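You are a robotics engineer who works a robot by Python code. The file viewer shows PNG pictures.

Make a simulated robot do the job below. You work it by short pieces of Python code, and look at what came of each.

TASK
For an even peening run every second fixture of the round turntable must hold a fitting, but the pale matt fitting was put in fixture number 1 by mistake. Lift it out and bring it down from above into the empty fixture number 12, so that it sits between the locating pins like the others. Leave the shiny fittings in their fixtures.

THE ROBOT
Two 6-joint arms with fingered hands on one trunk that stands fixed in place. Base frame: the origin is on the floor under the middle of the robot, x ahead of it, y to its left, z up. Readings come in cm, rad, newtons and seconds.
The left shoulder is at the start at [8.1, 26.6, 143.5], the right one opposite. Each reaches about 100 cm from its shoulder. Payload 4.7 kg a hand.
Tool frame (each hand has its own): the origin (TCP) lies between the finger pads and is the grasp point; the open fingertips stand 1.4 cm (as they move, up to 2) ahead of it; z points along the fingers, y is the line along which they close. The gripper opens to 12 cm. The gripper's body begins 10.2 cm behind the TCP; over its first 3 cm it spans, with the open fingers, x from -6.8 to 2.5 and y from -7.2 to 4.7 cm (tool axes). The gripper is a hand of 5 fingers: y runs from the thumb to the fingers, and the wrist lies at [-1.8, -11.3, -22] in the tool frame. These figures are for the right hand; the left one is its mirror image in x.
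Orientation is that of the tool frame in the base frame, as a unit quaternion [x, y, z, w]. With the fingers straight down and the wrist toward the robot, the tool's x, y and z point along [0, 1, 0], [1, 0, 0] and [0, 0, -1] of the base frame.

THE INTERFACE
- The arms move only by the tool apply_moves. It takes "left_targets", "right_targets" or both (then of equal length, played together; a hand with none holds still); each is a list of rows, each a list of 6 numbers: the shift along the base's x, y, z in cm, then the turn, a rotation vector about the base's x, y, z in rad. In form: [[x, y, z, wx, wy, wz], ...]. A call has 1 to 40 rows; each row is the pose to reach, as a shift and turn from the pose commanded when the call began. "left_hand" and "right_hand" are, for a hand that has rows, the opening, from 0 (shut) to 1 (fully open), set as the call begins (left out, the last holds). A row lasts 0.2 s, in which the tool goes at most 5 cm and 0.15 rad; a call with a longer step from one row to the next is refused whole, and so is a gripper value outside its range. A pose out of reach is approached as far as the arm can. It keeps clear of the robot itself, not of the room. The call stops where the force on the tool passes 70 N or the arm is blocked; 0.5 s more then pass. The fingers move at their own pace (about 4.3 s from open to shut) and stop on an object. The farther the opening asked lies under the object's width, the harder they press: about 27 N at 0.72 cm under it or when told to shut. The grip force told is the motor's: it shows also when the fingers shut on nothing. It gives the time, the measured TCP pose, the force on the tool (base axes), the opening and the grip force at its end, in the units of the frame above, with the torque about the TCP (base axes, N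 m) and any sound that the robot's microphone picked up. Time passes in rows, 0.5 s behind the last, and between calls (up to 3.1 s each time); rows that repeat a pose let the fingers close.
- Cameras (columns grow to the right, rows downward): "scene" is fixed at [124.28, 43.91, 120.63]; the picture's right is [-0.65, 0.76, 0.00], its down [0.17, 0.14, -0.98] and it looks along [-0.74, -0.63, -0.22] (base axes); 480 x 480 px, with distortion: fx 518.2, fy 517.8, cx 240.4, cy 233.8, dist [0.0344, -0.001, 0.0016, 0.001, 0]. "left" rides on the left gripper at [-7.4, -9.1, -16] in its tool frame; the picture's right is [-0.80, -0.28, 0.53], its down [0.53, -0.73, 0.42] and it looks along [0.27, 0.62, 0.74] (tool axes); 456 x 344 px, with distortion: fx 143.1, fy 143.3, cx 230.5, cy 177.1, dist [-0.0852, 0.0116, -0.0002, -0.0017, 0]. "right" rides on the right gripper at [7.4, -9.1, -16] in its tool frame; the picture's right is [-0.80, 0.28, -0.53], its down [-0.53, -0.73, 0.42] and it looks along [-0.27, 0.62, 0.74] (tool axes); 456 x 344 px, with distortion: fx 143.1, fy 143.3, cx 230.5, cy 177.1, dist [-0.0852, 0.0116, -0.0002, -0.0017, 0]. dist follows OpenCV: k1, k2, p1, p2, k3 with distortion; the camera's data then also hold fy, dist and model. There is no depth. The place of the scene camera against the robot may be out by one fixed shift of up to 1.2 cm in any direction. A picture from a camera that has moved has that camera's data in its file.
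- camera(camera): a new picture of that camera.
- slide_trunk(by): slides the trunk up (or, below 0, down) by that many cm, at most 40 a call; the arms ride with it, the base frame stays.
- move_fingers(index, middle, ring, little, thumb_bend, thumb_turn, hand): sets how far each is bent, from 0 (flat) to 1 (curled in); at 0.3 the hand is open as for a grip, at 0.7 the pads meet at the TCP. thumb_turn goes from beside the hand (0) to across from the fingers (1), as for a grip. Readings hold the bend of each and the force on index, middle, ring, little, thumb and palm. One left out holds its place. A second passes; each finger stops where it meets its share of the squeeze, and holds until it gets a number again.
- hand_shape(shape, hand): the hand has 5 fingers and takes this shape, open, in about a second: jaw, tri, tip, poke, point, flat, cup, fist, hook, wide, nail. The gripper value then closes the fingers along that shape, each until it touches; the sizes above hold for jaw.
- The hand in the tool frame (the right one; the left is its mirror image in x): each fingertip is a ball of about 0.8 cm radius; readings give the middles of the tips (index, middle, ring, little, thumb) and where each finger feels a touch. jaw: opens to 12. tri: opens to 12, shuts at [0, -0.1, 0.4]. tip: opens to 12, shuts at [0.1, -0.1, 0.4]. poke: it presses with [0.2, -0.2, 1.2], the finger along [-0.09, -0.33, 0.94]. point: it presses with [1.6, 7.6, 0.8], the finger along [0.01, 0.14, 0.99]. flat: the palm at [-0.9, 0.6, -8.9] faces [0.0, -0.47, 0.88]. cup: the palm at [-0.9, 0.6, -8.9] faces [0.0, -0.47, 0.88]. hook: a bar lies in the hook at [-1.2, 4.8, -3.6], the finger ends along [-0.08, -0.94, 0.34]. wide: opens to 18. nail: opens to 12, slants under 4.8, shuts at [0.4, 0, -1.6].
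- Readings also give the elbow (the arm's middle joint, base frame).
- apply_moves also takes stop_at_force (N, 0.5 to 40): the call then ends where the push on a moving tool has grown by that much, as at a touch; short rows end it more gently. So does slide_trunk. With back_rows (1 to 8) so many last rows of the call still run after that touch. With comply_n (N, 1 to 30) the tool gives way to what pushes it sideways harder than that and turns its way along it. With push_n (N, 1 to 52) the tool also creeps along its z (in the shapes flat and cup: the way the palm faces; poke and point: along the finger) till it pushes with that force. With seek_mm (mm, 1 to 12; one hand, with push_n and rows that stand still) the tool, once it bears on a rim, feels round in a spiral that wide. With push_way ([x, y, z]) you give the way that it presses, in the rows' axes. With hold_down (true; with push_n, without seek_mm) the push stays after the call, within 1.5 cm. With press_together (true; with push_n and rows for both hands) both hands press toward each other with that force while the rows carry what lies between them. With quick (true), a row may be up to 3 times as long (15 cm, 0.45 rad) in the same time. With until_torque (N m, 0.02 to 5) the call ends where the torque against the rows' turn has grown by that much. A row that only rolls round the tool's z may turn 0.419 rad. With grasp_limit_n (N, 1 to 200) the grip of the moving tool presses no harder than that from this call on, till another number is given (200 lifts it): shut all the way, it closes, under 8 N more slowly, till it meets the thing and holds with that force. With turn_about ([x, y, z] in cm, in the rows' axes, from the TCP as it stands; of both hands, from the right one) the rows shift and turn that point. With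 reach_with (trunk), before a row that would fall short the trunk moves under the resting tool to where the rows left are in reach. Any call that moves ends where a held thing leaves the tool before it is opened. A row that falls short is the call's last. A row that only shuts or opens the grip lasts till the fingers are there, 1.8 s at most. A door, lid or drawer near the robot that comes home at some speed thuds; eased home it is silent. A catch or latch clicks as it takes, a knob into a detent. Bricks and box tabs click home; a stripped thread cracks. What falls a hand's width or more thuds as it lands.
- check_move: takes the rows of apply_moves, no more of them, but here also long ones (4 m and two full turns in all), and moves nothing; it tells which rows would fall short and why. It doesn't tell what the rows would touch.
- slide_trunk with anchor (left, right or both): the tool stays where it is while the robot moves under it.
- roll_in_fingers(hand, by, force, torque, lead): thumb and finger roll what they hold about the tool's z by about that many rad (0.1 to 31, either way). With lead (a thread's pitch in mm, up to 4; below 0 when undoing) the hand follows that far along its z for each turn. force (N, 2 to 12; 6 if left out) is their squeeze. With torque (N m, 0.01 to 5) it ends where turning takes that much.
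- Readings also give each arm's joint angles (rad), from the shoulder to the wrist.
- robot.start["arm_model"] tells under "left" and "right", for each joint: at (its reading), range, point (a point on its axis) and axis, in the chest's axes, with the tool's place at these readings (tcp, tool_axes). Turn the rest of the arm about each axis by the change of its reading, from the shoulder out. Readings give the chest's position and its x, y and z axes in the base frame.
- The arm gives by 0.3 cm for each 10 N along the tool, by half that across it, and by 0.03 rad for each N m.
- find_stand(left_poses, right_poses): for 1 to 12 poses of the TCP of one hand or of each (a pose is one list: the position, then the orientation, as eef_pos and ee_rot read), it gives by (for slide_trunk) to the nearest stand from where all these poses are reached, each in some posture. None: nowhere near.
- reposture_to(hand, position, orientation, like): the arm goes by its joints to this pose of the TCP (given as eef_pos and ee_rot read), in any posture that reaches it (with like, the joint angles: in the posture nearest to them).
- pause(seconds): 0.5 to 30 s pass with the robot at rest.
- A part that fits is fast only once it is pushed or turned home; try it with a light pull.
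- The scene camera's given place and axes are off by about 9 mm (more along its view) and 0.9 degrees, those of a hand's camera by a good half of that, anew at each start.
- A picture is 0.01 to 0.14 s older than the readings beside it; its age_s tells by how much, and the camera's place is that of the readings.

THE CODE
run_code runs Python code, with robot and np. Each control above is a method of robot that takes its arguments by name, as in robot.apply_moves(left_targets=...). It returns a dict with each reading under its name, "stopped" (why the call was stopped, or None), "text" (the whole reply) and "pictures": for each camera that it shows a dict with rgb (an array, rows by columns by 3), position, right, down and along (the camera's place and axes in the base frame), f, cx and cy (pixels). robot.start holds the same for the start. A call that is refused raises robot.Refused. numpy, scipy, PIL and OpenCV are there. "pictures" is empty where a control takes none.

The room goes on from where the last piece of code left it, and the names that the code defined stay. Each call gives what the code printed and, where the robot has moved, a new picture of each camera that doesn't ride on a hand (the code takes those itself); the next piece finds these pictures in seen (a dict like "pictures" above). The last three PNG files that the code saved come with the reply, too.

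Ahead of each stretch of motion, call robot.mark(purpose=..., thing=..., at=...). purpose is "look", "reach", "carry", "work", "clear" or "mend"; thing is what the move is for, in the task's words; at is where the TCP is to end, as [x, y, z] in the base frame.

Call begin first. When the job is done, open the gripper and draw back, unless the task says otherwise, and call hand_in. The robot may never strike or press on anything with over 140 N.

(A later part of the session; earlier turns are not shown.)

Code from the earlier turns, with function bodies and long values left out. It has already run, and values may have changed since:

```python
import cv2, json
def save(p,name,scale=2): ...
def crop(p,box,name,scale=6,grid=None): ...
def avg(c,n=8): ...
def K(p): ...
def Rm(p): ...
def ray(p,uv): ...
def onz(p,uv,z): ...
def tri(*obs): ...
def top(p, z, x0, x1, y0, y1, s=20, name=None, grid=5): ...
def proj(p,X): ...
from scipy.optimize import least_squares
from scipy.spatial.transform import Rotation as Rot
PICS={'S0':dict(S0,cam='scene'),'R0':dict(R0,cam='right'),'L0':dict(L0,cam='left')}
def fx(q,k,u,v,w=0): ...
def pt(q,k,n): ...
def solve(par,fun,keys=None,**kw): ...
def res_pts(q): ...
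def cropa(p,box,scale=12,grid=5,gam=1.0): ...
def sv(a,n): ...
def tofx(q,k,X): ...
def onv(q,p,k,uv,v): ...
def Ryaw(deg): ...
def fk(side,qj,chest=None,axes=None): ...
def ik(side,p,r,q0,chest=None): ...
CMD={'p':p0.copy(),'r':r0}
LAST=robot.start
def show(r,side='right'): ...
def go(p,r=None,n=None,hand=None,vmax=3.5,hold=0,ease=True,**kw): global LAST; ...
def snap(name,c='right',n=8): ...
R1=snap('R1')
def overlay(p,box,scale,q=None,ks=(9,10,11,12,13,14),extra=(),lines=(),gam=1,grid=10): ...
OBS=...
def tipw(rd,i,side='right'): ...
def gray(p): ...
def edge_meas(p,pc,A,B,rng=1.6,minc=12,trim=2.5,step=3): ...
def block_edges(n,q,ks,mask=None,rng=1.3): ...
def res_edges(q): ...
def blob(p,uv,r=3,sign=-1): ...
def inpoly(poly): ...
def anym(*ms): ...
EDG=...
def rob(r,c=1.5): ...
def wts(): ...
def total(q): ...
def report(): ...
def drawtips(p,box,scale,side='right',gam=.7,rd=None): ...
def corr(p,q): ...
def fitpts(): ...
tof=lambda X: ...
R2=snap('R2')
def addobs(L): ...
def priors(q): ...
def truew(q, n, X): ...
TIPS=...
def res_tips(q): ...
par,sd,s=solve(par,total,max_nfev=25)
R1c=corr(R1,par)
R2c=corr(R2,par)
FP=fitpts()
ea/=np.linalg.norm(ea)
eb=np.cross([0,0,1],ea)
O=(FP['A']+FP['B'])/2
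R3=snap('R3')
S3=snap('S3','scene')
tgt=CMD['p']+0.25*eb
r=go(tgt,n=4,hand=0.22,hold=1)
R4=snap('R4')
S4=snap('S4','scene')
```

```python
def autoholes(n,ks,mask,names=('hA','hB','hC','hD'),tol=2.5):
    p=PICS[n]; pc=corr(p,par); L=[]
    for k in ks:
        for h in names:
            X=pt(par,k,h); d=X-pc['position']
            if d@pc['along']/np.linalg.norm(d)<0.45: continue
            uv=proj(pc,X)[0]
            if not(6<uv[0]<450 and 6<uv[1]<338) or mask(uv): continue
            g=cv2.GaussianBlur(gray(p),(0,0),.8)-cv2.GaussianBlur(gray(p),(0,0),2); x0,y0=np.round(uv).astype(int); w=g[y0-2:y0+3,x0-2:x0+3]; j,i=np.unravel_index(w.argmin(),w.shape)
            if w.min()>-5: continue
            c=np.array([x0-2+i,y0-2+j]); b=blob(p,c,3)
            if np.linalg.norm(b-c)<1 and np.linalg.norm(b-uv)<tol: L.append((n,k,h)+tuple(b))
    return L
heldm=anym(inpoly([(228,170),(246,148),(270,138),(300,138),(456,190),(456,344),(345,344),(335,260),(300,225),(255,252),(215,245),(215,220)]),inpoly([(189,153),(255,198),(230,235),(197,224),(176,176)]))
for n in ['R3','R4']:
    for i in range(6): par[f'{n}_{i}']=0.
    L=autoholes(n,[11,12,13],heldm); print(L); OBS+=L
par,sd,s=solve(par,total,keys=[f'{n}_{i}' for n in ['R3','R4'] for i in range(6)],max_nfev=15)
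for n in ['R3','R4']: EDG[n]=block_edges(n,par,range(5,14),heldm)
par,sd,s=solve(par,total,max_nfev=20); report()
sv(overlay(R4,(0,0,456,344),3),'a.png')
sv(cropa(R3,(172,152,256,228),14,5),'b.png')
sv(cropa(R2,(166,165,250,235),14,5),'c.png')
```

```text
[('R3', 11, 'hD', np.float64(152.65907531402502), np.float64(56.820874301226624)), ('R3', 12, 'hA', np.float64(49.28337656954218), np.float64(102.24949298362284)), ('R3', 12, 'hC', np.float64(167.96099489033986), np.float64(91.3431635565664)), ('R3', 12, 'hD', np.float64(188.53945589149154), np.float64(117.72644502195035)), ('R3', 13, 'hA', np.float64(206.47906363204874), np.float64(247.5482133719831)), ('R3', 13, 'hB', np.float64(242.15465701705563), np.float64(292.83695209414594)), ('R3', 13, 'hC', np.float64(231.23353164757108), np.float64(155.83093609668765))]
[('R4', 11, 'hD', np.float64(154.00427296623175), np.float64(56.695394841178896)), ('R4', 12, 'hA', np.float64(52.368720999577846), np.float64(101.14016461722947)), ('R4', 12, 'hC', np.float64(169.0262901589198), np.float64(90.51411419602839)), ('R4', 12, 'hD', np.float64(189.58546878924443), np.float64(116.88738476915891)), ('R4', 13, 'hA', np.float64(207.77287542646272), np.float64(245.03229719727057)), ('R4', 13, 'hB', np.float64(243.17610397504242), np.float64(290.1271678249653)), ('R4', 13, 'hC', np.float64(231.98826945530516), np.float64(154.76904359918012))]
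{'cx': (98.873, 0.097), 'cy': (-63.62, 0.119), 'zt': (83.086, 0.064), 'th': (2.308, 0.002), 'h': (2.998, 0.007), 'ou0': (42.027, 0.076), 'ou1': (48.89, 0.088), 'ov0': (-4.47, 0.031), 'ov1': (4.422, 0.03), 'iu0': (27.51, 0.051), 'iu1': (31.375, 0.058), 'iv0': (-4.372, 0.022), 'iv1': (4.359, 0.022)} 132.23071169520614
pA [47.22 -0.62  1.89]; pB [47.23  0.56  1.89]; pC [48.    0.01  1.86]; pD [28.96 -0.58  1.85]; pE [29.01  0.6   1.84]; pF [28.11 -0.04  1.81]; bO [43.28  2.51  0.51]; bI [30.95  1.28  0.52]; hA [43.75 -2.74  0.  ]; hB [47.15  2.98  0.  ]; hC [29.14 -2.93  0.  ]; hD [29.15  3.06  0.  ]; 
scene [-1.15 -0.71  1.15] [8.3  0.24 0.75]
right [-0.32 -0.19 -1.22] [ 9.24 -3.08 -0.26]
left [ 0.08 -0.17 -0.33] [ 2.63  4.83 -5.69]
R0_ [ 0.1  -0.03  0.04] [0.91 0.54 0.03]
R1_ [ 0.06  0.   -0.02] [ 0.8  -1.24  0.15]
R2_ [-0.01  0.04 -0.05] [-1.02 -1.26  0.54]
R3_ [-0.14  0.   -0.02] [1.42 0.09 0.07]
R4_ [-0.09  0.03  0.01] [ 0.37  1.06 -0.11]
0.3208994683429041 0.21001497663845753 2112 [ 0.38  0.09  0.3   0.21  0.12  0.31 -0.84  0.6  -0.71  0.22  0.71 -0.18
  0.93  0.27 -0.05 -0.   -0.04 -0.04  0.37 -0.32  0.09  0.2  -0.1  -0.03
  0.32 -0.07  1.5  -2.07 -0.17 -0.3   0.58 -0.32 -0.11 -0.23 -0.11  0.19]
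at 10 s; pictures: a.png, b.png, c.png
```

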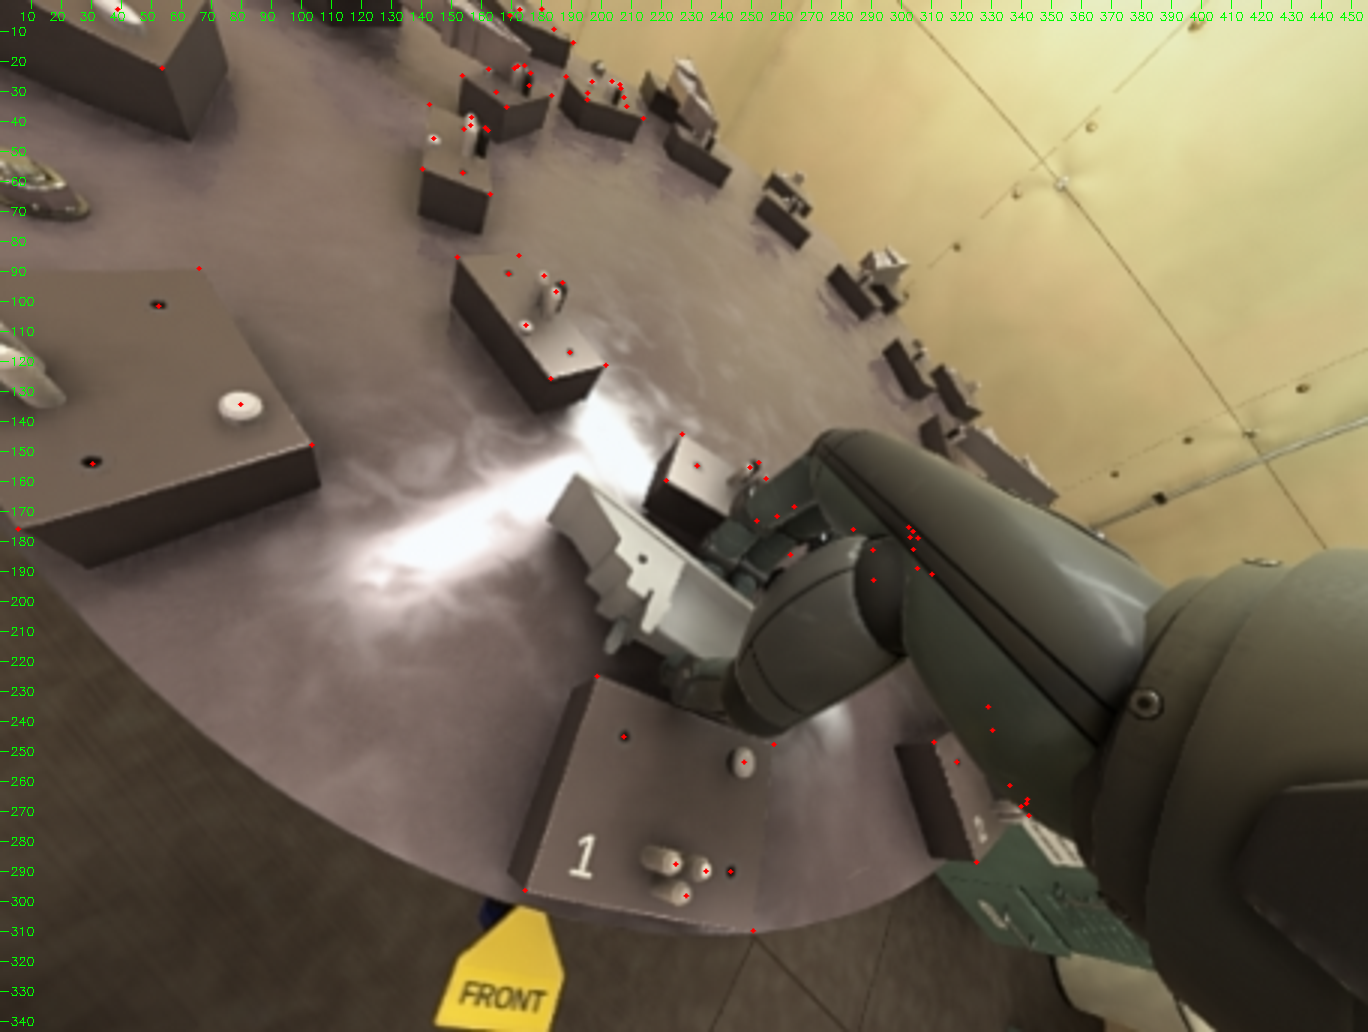

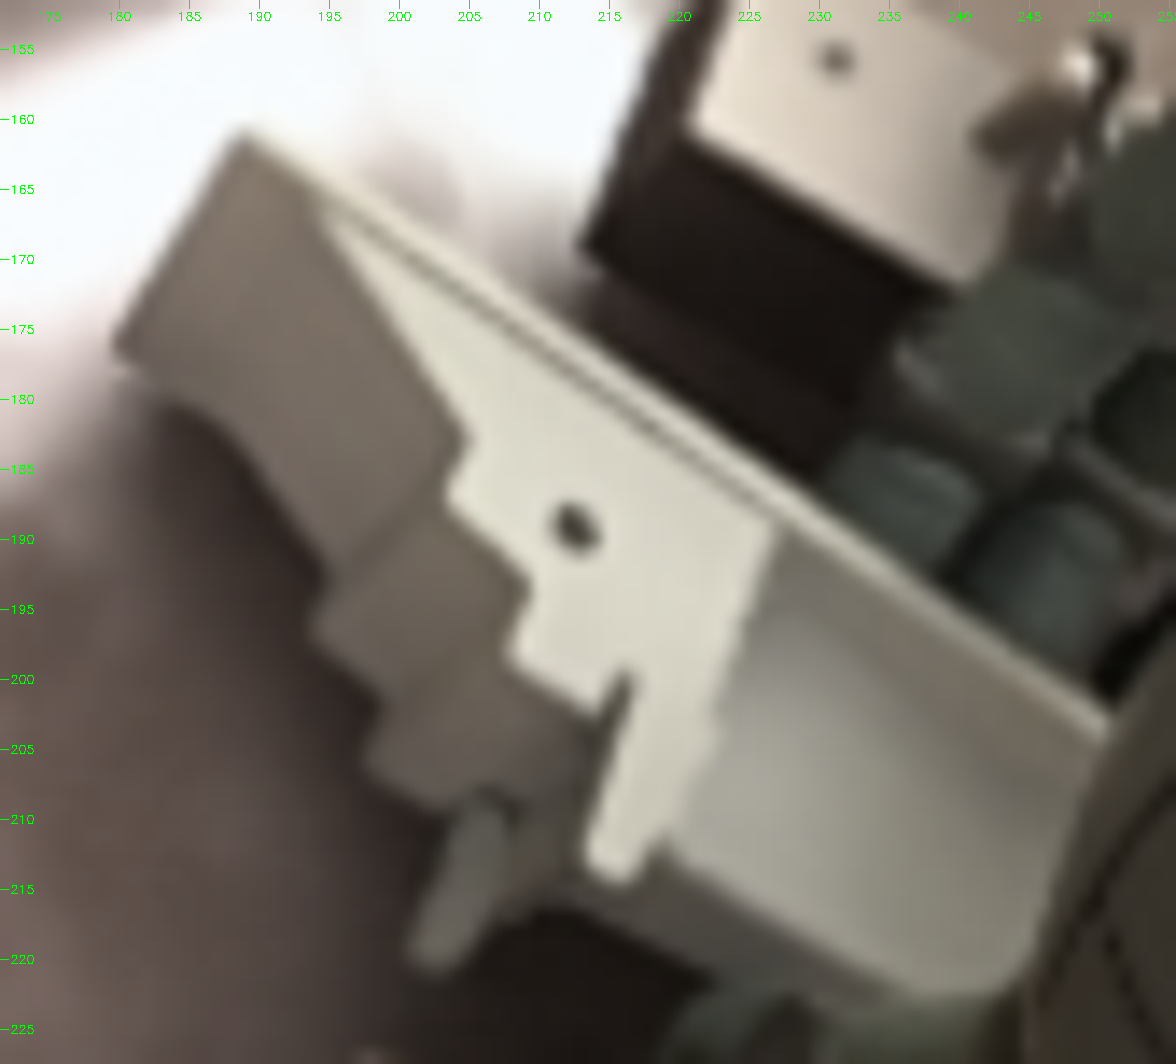

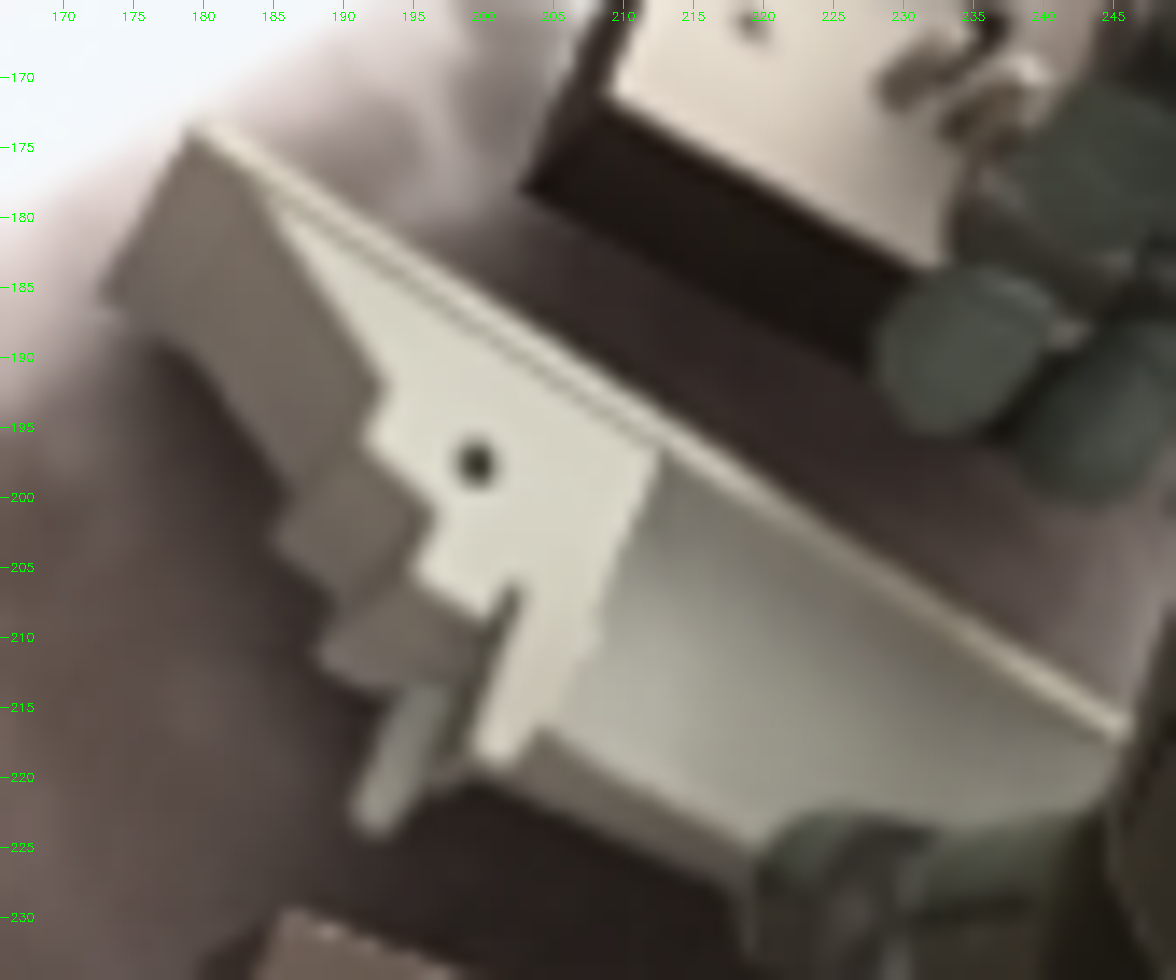

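```python
C=lambda n:corr(PICS[n],par)
FO=dict(Af={'R3':(188.7,160.6),'R2':(179.0,173.5),'R1':(180.1,154.8),'S0':(93.4,306.5)},Ab={'R3':(179.2,176.3),'R2':(172.3,185.8),'R1':(175.4,165.3),'S0':(94.5,328.2)},
c1={'R3':(193.3,166.3),'R2':(183.5,178),'R1':(183,158.5)},c2={'R3':(205.2,182.7),'R2':(193.2,191.8),'R1':(188.5,167.7)},c3={'R3':(203,187.5),'R2':(191.2,196.3),'R1':(186.9,170.7),'S0':(100.2,302.3)},
c4={'R3':(209.7,193.2),'R2':(196.8,201),'R1':(190.2,174)},c5={'R3':(207.5,198.8),'R2':(194.6,205.8),'R1':(188.6,177.2),'S0':(103.5,300.3)},c6={'R3':(214,202.8),'R2':(200,209),'R1':(192,179.5)},
l1={'R3':(213,213.8),'R2':(198.9,218.6),'R1':(190.5,185),'S0':(108.3,298)},d3={'R3':(193.3,196.8),'R2':(184.7,203.7),'R1':(182.5,178.5)},d5={'R3':(197.2,206.3),'R2':(187.8,211.8),'R1':(184.5,184)},
lb={'R3':(202.5,220.8),'R2':(192.3,224.2),'R1':(186,192.3),'S0':(109,314)},
hole={'R3':blob(R3,(212.6,189.1)),'R2':blob(R2,(199.6,197.6)),'R1':blob(R1,(192.4,172.3),2),'S0':(96.5,301)},B={'S0':(77.5,286.8),'R1':(242.3,205.2)},A={'S0':(92.8,306.3),'R1':(180.7,155),'R2':(179.5,173),'R0':(197,160.3)},
lug2={'S0':(96.5,289.8),'R0':(212.7,194.6),'R1':(222.8,205.8)})
FW={k:tri(*[(C(n),np.array(uv)) for n,uv in v.items()]) for k,v in FO.items()}
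ea=FW['A'][0]-FW['B'][0];ea[2]=0;print('len',np.linalg.norm(ea));ea/=np.linalg.norm(ea);eb=np.cross([0,0,1],ea);O=(FW['A'][0]+FW['B'][0])/2;O[2]=par['zt']-par['h']
MF=np.array([ea,eb,[0,0,1]]); FM={k:tof(v[0]) for k,v in FW.items()}
for k in FM: print(k,FM[k],np.abs(FW[k][1]).max())
ob=[('R4','Af',(191.5,157.2)),('R4','Ab',(181.5,172.7)),('R4','hole',blob(R4,(213.8,185.9))),('R4','c3',(204.2,183.3)),('R4','c5',(208.2,194.5)),('R4','l1',(213,209.7)),('R4','lb',(202.6,217.4)),('S0','A',(90.95,307.2)),('S0','hole',(95.95,301.1)),('S0','lug2',(97.8,289.6))]
def f(x):
    R=Rot.from_euler('z',x[2]).as_matrix()@MF.T
    return np.concatenate([proj(C(n),O+[x[0],x[1],0]+R@FM[k])[0]-uv for n,k,uv in ob])
s=least_squares(f,[0,0,0]); print(s.x[:2],np.degrees(s.x[2]),s.fun)
Rf=Rot.from_euler('z',s.x[2])*Rot.from_matrix(MF.T); pf=O+[s.x[0],s.x[1],0]
uc=(par['pCu']+par['pFu'])/2
Rt=Rot.from_euler('z',par['th']); ptg=fx(par,12,uc,0,3.4)
dR=Rt*Rf.inv(); tcp=np.array(LAST['right_eef_pos'])
goal=ptg+dR.apply(tcp-pf); print(goal,np.degrees(dR.as_rotvec()))
d=goal-tcp; w=dR.as_rotvec()
sm=lambda t:(lambda t:t*t*(3-2*t))(np.clip(t,0,1))
N=22; rows=[]
for i in range(1,N+1):
    h=sm((i-5)/(N-5)); z=8.5*sm(i/9)+(d[2]-8.5)*sm((i-14)/(N-14))
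    rows.append([d[0]*h,d[1]*h,z]+list(w*h))
print(np.array(rows)); print(robot.check_move(right_targets=rows)['text'])
```

```text
len 18.865401892290258
Af [9.53 0.1  4.57] 0.4
Ab [ 9.49  0.06 -0.06] 0.3
c1 [8.65 0.06 4.04] 0.2
c2 [6.4  1.42 4.42] 0.4
c3 [6.3  2.04 4.12] 0.1
c4 [5.29 2.3  4.24] 0.1
c5 [5.17 2.99 4.02] 0.3
c6 [4.29 3.06 4.1 ] 0.2
l1 [3.82 4.27 3.93] 0.2
d3 [ 6.18  1.71 -0.23] 0.5
d5 [ 5.04  2.67 -0.21] 0.3
lb [3.56 4.3  0.2 ] 0.3
hole [5.12 1.52 4.11] 0.1
B [-9.43 -0.    3.2 ] 0.1
A [ 9.43 -0.    4.57] 0.6
lug2 [-4.73  3.43  3.37] 0.3
[-0.02  0.04] -2.650611669460489 [-0.24 -0.79  0.09  0.29 -0.04 -0.07  0.14  0.27  0.09  0.3  -0.07 -0.13
  0.09  0.2   0.04 -0.33 -0.27  0.24  0.1   0.27]
[ 71.7  -35.95  88.85] [ 0.    0.   68.17]
[[ 0.    0.    0.29  0.    0.    0.  ]
 [ 0.    0.    1.07  0.    0.    0.  ]
 [ 0.    0.    2.2   0.    0.    0.  ]
 [ 0.    0.    3.54  0.    0.    0.  ]
 [ 0.    0.    4.96  0.    0.    0.  ]
 [ 0.09  0.16  6.3   0.    0.    0.01]
 [ 0.33  0.61  7.43  0.    0.    0.05]
 [ 0.72  1.32  8.21  0.    0.    0.1 ]
 [ 1.22  2.24  8.5   0.    0.    0.17]
 [ 1.81  3.33  8.5   0.    0.    0.25]
 [ 2.48  4.56  8.5   0.    0.    0.34]
 [ 3.21  5.89  8.5   0.    0.    0.44]
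 [ 3.96  7.28  8.5   0.    0.    0.54]
 [ 4.73  8.69  8.5   0.    0.    0.65]
 [ 5.48 10.08  8.41  0.    0.    0.75]
 [ 6.21 11.41  8.17  0.    0.    0.85]
 [ 6.88 12.64  7.83  0.    0.    0.94]
 [ 7.47 13.73  7.45  0.    0.    1.02]
 [ 7.98 14.65  7.06  0.    0.    1.09]
 [ 8.36 15.36  6.73  0.    0.    1.14]
 [ 8.61 15.81  6.49  0.    0.    1.18]
 [ 8.69 15.97  6.4   0.    0.    1.19]]
every row is in reach
right fingertips at the last pose, as now bent (base frame): [[72.9, -33.9, 88.3], [74.3, -35.3, 88.4], [75.6, -36.8, 88.8], [76.8, -38.0, 90.3], [70.0, -37.6, 88.5]]
at 10 s; pictures: scene
```

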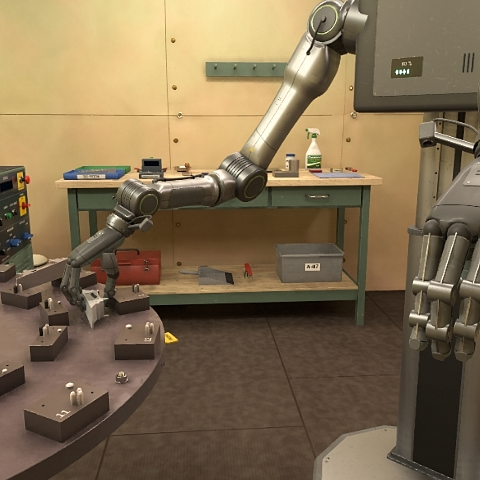

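```python
robot.mark(purpose='carry',thing='pale matt fitting',at=list(goal))
pc0=CMD['p'].copy(); rc0=CMD['r']
h4=blob(R4,(213.8,185.9))
r=go(pc0+[0,0,8.0],n=7)
R5=snap('R5'); S5=snap('S5','scene')
h5=blob(R5,h4); print(h4,h5)
if not r['stopped'] and np.linalg.norm(h5-h4)<1.5 and r['right_grasp_force']>10:
    r=go(pc0+d,dR*rc0,n=15)
    R6=snap('R6',n=16); S6=snap('S6','scene',16)
    sv(overlay(R6,(130,140,290,280),7),'b.png')
    sv(overlay(S6,(20,260,170,365),8),'c.png')
else:
    sv(overlay(R5,(130,140,290,280),7),'b.png')
    sv(overlay(S5,(20,230,170,365),8),'c.png')
```

```text
t 11.6 stopped None
  eef_pos [62.97, -52.09, 90.32]
  ee_rot [0.835, 0.55, -0.001, 0.002]
  force [0.0, -0.4, -3.6]
  torque [0.0, 0.04, 0.03]
  grip_width 3.03
  grasp_force 14.4
  finger forces [7.2, 2.7, 3.2, 0.2, 13.4, 0.0]
  fingertips [[0.67, 2.3, 0.35], [-1.32, 2.32, 0.44], [-3.19, 2.15, 0.06], [-4.99, 2.22, -1.5], [-0.01, -2.5, 0.34]]
  chest [0.57, -0.25, 143.3]
[213.72 185.9 ] [213.05 186.86]
t 15.1 stopped None
  eef_pos [71.78, -36.16, 88.75]
  ee_rot [0.385, 0.923, 0.001, -0.002]
  force [-0.3, 0.0, -3.0]
  torque [0.02, 0.0, 0.01]
  grip_width 3.05
  grasp_force 15.4
  finger forces [7.1, 3.4, 3.2, 0.1, 13.7, 0.0]
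  fingertips [[0.67, 2.3, 0.35], [-1.17, 2.38, 0.44], [-3.19, 2.15, 0.06], [-4.99, 2.22, -1.5], [-0.01, -2.5, 0.34]]
  chest [0.69, -0.04, 143.08]
Traceback (most recent call last):
  File "code21", line 11, in <module>
    sv(overlay(R6,(130,140,290,280),7),'b.png')
       ~~~~~~~^^^^^^^^^^^^^^^^^^^^^^^^
  File "code11", line 10, in overlay
    cv2.circle(a,tuple(int(x) for x in T(pt(q,k,n))[0]),32,(255,0,0),-1,cv2.LINE_AA,4)
    ~~~~~~~~~~^^^^^^^^^^^^^^^^^^^^^^^^^^^^^^^^^^^^^^^^^^^^^^^^^^^^^^^^^^^^^^^^^^^^^^^^
cv2.error: OpenCV(4.12.0) :-1: error: (-5:Bad argument) in function 'circle'
> Overload resolution failed:
>  - Can't parse 'center'. Sequence item with index 1 has a wrong type
>  - Can't parse 'center'. Sequence item with index 1 has a wrong type
at 15 s; pictures: scene
```

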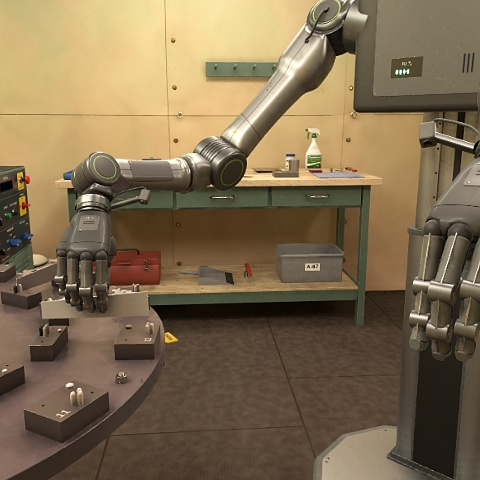

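```python
sv(overlay(R6,(0,0,456,344),3,ks=(12,)),'a.png')
sv(overlay(R6,(140,145,265,240),10,ks=(12,)),'b.png')
sv(overlay(S6,(20,275,170,365),9,ks=(12,)),'c.png')
```

```text
at 15 s; pictures: a.png, b.png, c.png
```

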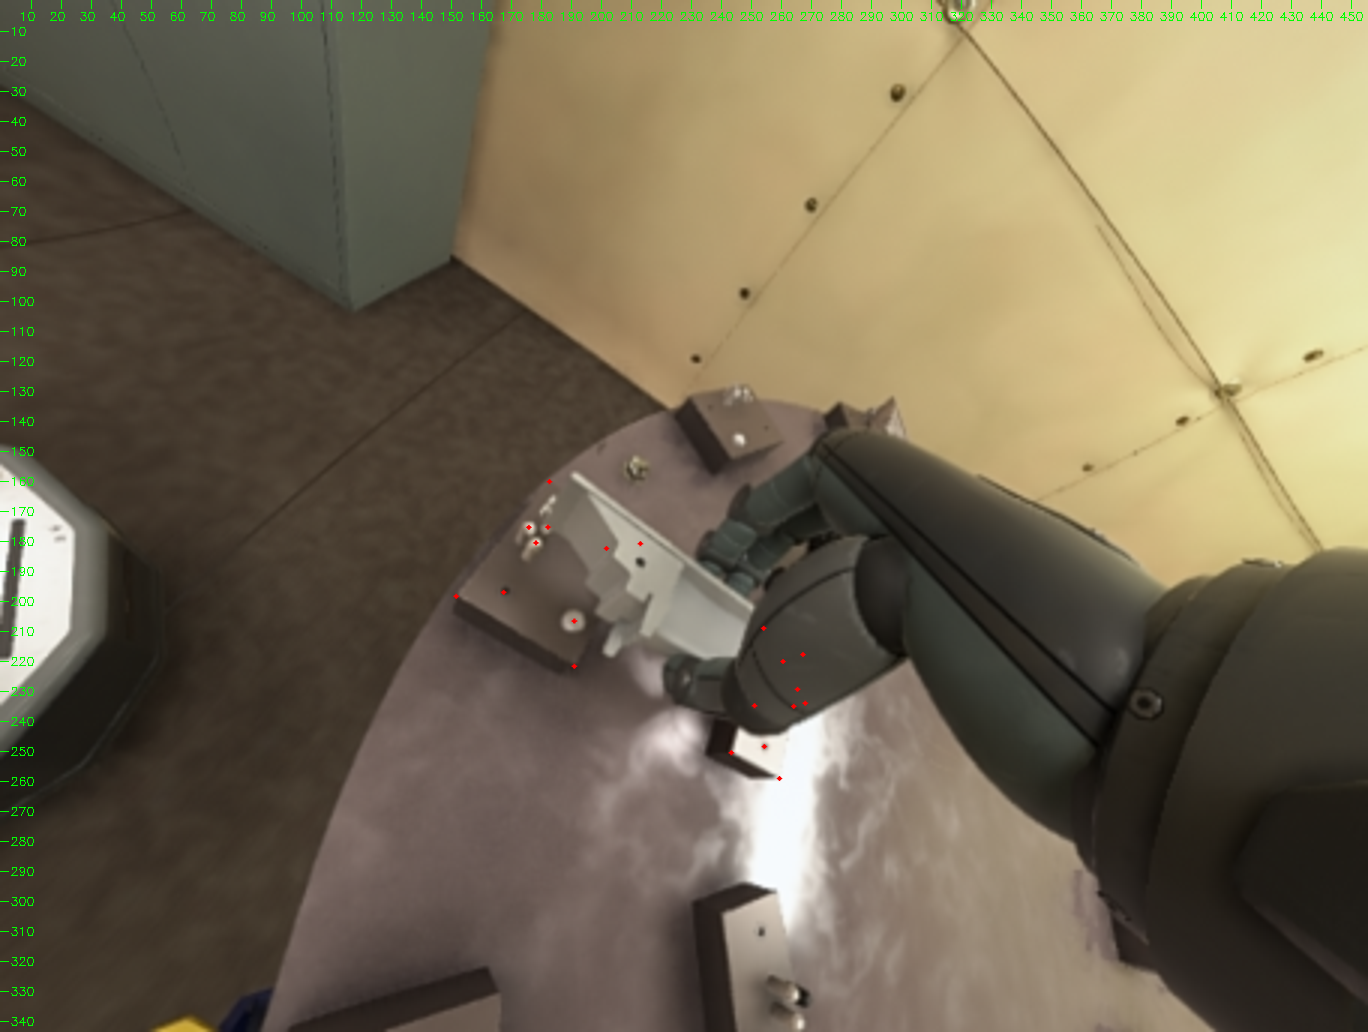

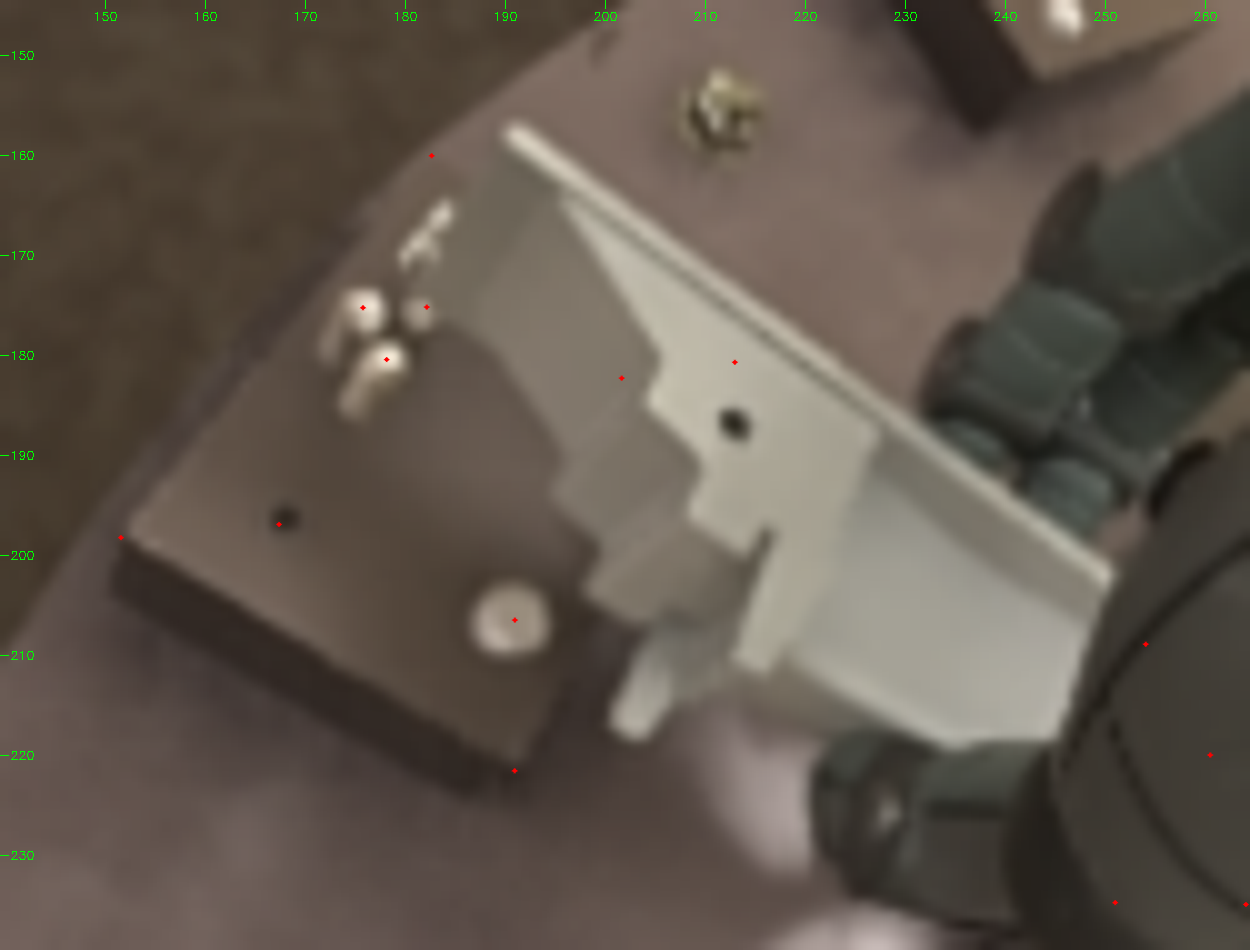

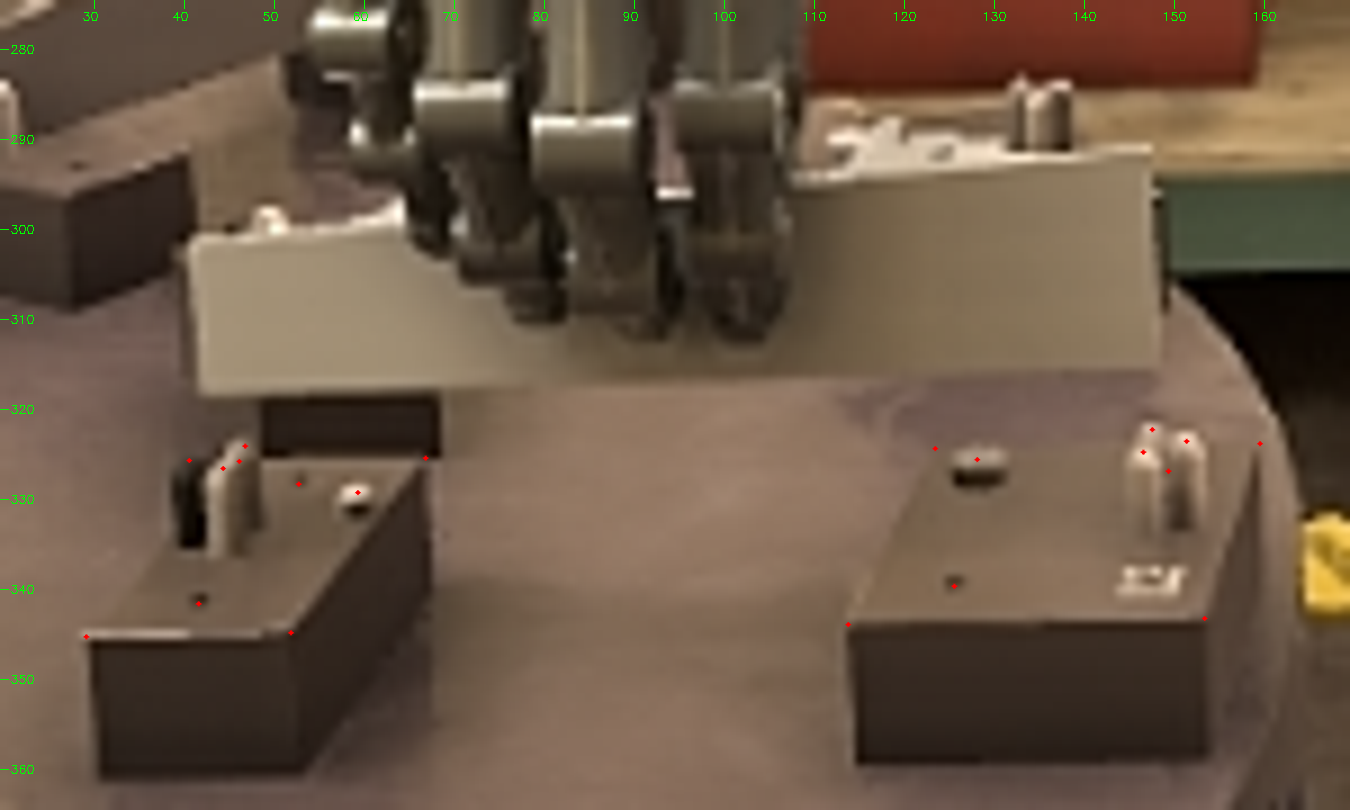

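```python
heldm=anym(inpoly([(228,185),(242,165),(270,138),(303,130),(456,190),(456,344),(345,344),(335,260),(300,225),(255,248),(217,240),(217,220)]),inpoly([(189,153),(255,198),(230,225),(199,222),(192,196),(178,174)]))
for n in ['R5','R6']:
    for i in range(6): par[f'{n}_{i}']=0.
    L=autoholes(n,[11,12,13],heldm); print([(o[:3]) for o in L]); OBS+=L
OBS+=[('R6',12,'bO',190.7,206.5),('R6',12,'pB',178.3,180.2),('R6',12,'pC',176.0,175.3),('R4',13,'pA',224.4,287.9),('R4',13,'pB',234.6,289.8),('R4',13,'pC',227.8,298.2)]
par,sd,s=solve(par,total,keys=[f'{n}_{i}' for n in ['R5','R6'] for i in range(6)],max_nfev=15)
EDG['R5']=block_edges('R5',par,range(5,14),heldm); EDG['R6']=block_edges('R6',par,range(11,14),heldm)
par,sd,s=solve(par,total,max_nfev=15); report()
CC={n:C(n) for n in PICS}
fp=dict(aTo=9.45,aBo=9.45,aTi=-9.45,aBi=-9.45,t=.27,hA=4.57,hB=3.2,z0=3.75,zs=.073,hol_a=5.12,hol_b=1.52,zb=0.4)
for k,v in dict(c1=(8.6,.2),c2=(6.35,1.4),c3=(6.3,2.04),c4=(5.27,2.25),c5=(5.17,3),c6=(4.29,3.06),l0=(3.95,2.6),l1=(3.82,4.27)).items(): fp[k+'a'],fp[k+'b']=v
def fv(q,n):
    if n[0] in 'TB': return np.array([q['a'+n[:2]],{'f':.5,'k':-.5,'m':0}[n[2]]*q['t'],0 if n[0]=='B' else q['hA'] if n[1]=='o' else q['hB']])
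    if n=='hole': return np.array([q['hol_a'],q['hol_b'],q['z0']+q['zs']*q['hol_a']])
    if n[0]=='d': return np.array([q['c'+n[1]+'a'],q['c'+n[1]+'b'],q['zb']])
    return np.array([q[n+'a'],q[n+'b'],q['z0']+q['zs']*q[n+'a']])
BASE={'P0':(O.copy(),Rot.from_matrix(MF.T)),'P4':(pf.copy(),Rf),'P5':(pf+np.array(R5['position'])-R4['position'],Rf),'P6':(fx(par,12,uc,0,3.3),Rot.from_euler('z',par['th']))}
for P_ in BASE:
    for i in ([0,1,5] if P_=='P0' else range(6)): fp[f'{P_}_{i}']=0.
POSE={'S0':'P0','R1':'P0','R2':'P0','R3':'P0','R4':'P4','S4':'P4','R5':'P5','S5':'P5','R6':'P6','S6':'P6'}
def fpose(q,P_):
    d=np.array([q.get(f'{P_}_{i}',0) for i in range(6)]); p,r=BASE[P_]; return p+r.apply(d[:3]),r*Rot.from_rotvec(d[3:])
def fw(q,n,v):
    p,r=fpose(q,POSE[n]); return p+r.apply(fv(q,v))
FPT=[(n,k2,np.array(uv),0.15 if (k=='hole' and n[0]=='R') else .5) for k,k2 in dict(Af='Tof',Ab='Bof',c1='c1',c2='c2',c3='c3',c4='c4',c5='c5',c6='c6',l1='l1',d3='d3',d5='d5',hole='hole',B='Tim').items() for n,uv in FO[k].items()]
FPT+=[('R3','l0',(217,199.5),.6),('R2','l0',(203,206.3),.6)]
FPT+=[('R4','Tof',(191.5,157.2),.5),('R4','Bof',(181.5,172.7),.5),('R4','hole',h4,.15),('R4','l1',(213,209.7),.5),('S4','Tom',(90.95,307.2),.5),('S4','hole',(95.95,301.1),.5),('S4','Bom',(92.4,328.8),.5)]
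h6=blob(R6,h5); print(h5,h6)
FPT+=[('R5','hole',h5,.15),('R6','hole',h6,.15),('S6','Tok',(147.3,291.7),.5),('S6','Bok',(148.6,315.3),.5),('S6','Tik',(40.6,302),.5),('S6','Bik',(41.7,318.6),.5),('S6','hole',(124,291.2),.5)]
for n in ['R5','R6']: FPT+=[(n,'Tom',(190.3,157.3),.6),(n,'l1',(213,210.8),.6),(n,'c3',(203.8,184.8),.6),(n,'c5',(208.1,196),.6),(n,'d3',(194.3,194),.6),(n,'d5',(197.5,203.5),.6)]
def res_fpt(q): return np.concatenate([(proj(CC[n],fw(q,n,v))[0]-uv)/w for n,v,uv,w in FPT])
def fprior(q): return [(q['aBo']+q['aBi'])/.001,(q['t']-.27)/.03,(q['zs']-.073)/.02,(q['aTo']-q['aBo'])/.2,(q['aTi']-q['aBi'])/.2]+[q[k]/(0.5 if int(k[-1])<3 else .1) for k in q if k[0]=='P']
fp,fsd,s=solve(fp,lambda q:np.r_[res_fpt(q),fprior(q)])
def freport(P_):
    p,r=fpose(fp,P_); rel=Rot.from_euler('z',par['th']).inv()*r
    print(P_,'centre',tofx(par,12,p),'target u',round((par['pCu']+par['pFu'])/2,2),'rot deg',np.degrees(rel.as_rotvec()),'outer',tofx(par,12,p+r.apply(fv(fp,'Bom'))),'inner',tofx(par,12,p+r.apply(fv(fp,'Bim'))),'sd',np.array([fsd.get(f'{P_}_{i}',0)*(1 if i<3 else 57.3) for i in range(6)]))
print({k:round(float(v),3) for k,v in fp.items()}); freport('P6')
SEG=[('Tok','Tik'),('Tof','Tif'),('Bok','Bik'),('Tok','Bok'),('Tik','Bik'),('c1','c2'),('c2','c3'),('c3','c4'),('c4','c5'),('c5','c6'),('l0','l1'),('d1','d2'),('d3','d4'),('d5','d6')]
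def fover(n,box,scale,**k): return overlay(PICS[n],box,scale,ks=(12,),lines=[(fw(fp,n,a),fw(fp,n,b)) for a,b in SEG],**k)
sv(fover('R6',(165,150,260,225),12),'a.png'); sv(fover('S6',(30,280,160,340),10),'b.png'); sv(np.hstack([fover('S0',(70,280,115,335),13),fover('S5',(68,245,113,300),13)]),'c.png')
```

```text
[('R5', 11, 'hA'), ('R5', 11, 'hB'), ('R5', 11, 'hD'), ('R5', 12, 'hA'), ('R5', 12, 'hB'), ('R5', 12, 'hC'), ('R5', 12, 'hD'), ('R5', 13, 'hA'), ('R5', 13, 'hB')]
[('R6', 11, 'hA'), ('R6', 12, 'hB'), ('R6', 12, 'hD'), ('R6', 13, 'hC')]
{'cx': (98.877, 0.088), 'cy': (-63.624, 0.111), 'zt': (83.106, 0.06), 'th': (2.307, 0.002), 'h': (2.999, 0.007), 'ou0': (42.037, 0.074), 'ou1': (48.9, 0.085), 'ov0': (-4.463, 0.028), 'ov1': (4.432, 0.028), 'iu0': (27.521, 0.049), 'iu1': (31.387, 0.056), 'iv0': (-4.372, 0.02), 'iv1': (4.371, 0.02)} 132.19950139454411
pA [47.25 -0.62  1.89]; pB [47.24  0.56  1.88]; pC [48.01  0.01  1.82]; pD [28.97 -0.57  1.84]; pE [29.02  0.6   1.84]; pF [28.12 -0.04  1.81]; bO [43.29  2.52  0.51]; bI [30.96  1.29  0.52]; hA [43.76 -2.74  0.  ]; hB [47.17  2.98  0.  ]; hC [29.15 -2.92  0.  ]; hD [29.16  3.06  0.  ]; 
scene [-1.19 -0.71  1.11] [8.4  0.66 0.83]
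right [-0.34 -0.2  -1.23] [ 9.28 -2.72 -0.38]
left [ 0.05 -0.18 -0.32] [ 2.94  5.06 -5.38]
R0_ [ 0.1  -0.04  0.02] [0.89 0.4  0.3 ]
R1_ [ 0.06 -0.01 -0.04] [ 0.57 -1.51  0.6 ]
R2_ [ 0.01  0.04 -0.06] [-1.23 -1.63  0.94]
R3_ [-0.13 -0.01 -0.04] [ 1.24 -0.32  0.49]
R4_ [-0.08  0.02 -0.01] [0.19 0.64 0.28]
R5_ [-0.05 -0.03  0.07] [-0.41 -0.86 -1.73]
R6_ [-0.06  0.05 -0.01] [ 1.59  1.86 -0.12]
0.31185821586986456 0.20373409099306228 2578 [ 0.4   0.12  0.32  0.23  0.14  0.33 -0.81  0.62 -0.68  0.24  0.69 -0.18
  0.92  0.27 -0.08  0.03 -0.05 -0.02  0.36 -0.29  0.09  0.2  -0.1  -0.04
  0.31 -0.08  1.55 -2.07 -0.14 -0.28  0.61 -0.31 -0.13 -0.25 -0.12  0.18]
[213.05 186.86] [212.96 186.93]
{'aTo': 9.475, 'aBo': 9.496, 'aTi': -9.459, 'aBi': -9.496, 't': 0.267, 'hA': 4.51, 'hB': 3.181, 'z0': 3.737, 'zs': 0.07, 'hol_a': 5.09, 'hol_b': 1.551, 'zb': 0.573, 'c1a': 8.617, 'c1b': 0.308, 'c2a': 6.345, 'c2b': 1.322, 'c3a': 6.257, 'c3b': 2.084, 'c4a': 5.228, 'c4b': 2.25, 'c5a': 5.153, 'c5b': 3.035, 'c6a': 4.232, 'c6b': 3.047, 'l0a': 4.015, 'l0b': 2.436, 'l1a': 3.788, 'l1b': 4.321, 'P0_0': 0.038, 'P0_1': -0.012, 'P0_5': -0.003, 'P4_0': 0.021, 'P4_1': 0.005, 'P4_2': 0.049, 'P4_3': -0.0, 'P4_4': 0.002, 'P4_5': -0.003, 'P5_0': 0.108, 'P5_1': -0.232, 'P5_2': -0.05, 'P5_3': -0.024, 'P5_4': -0.009, 'P5_5': 0.03, 'P6_0': -0.018, 'P6_1': -0.02, 'P6_2': 0.046, 'P6_3': -0.02, 'P6_4': -0.011, 'P6_5': 0.02}
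P6 centre [38.04 -0.02  3.35] target u 38.07 rot deg [-1.12 -0.64  1.14] outer [47.53  0.17  3.45] inner [28.54 -0.21  3.24] sd [0.06 0.12 0.06 1.14 0.34 0.69]
at 15 s; pictures: a.png, b.png, c.png
```

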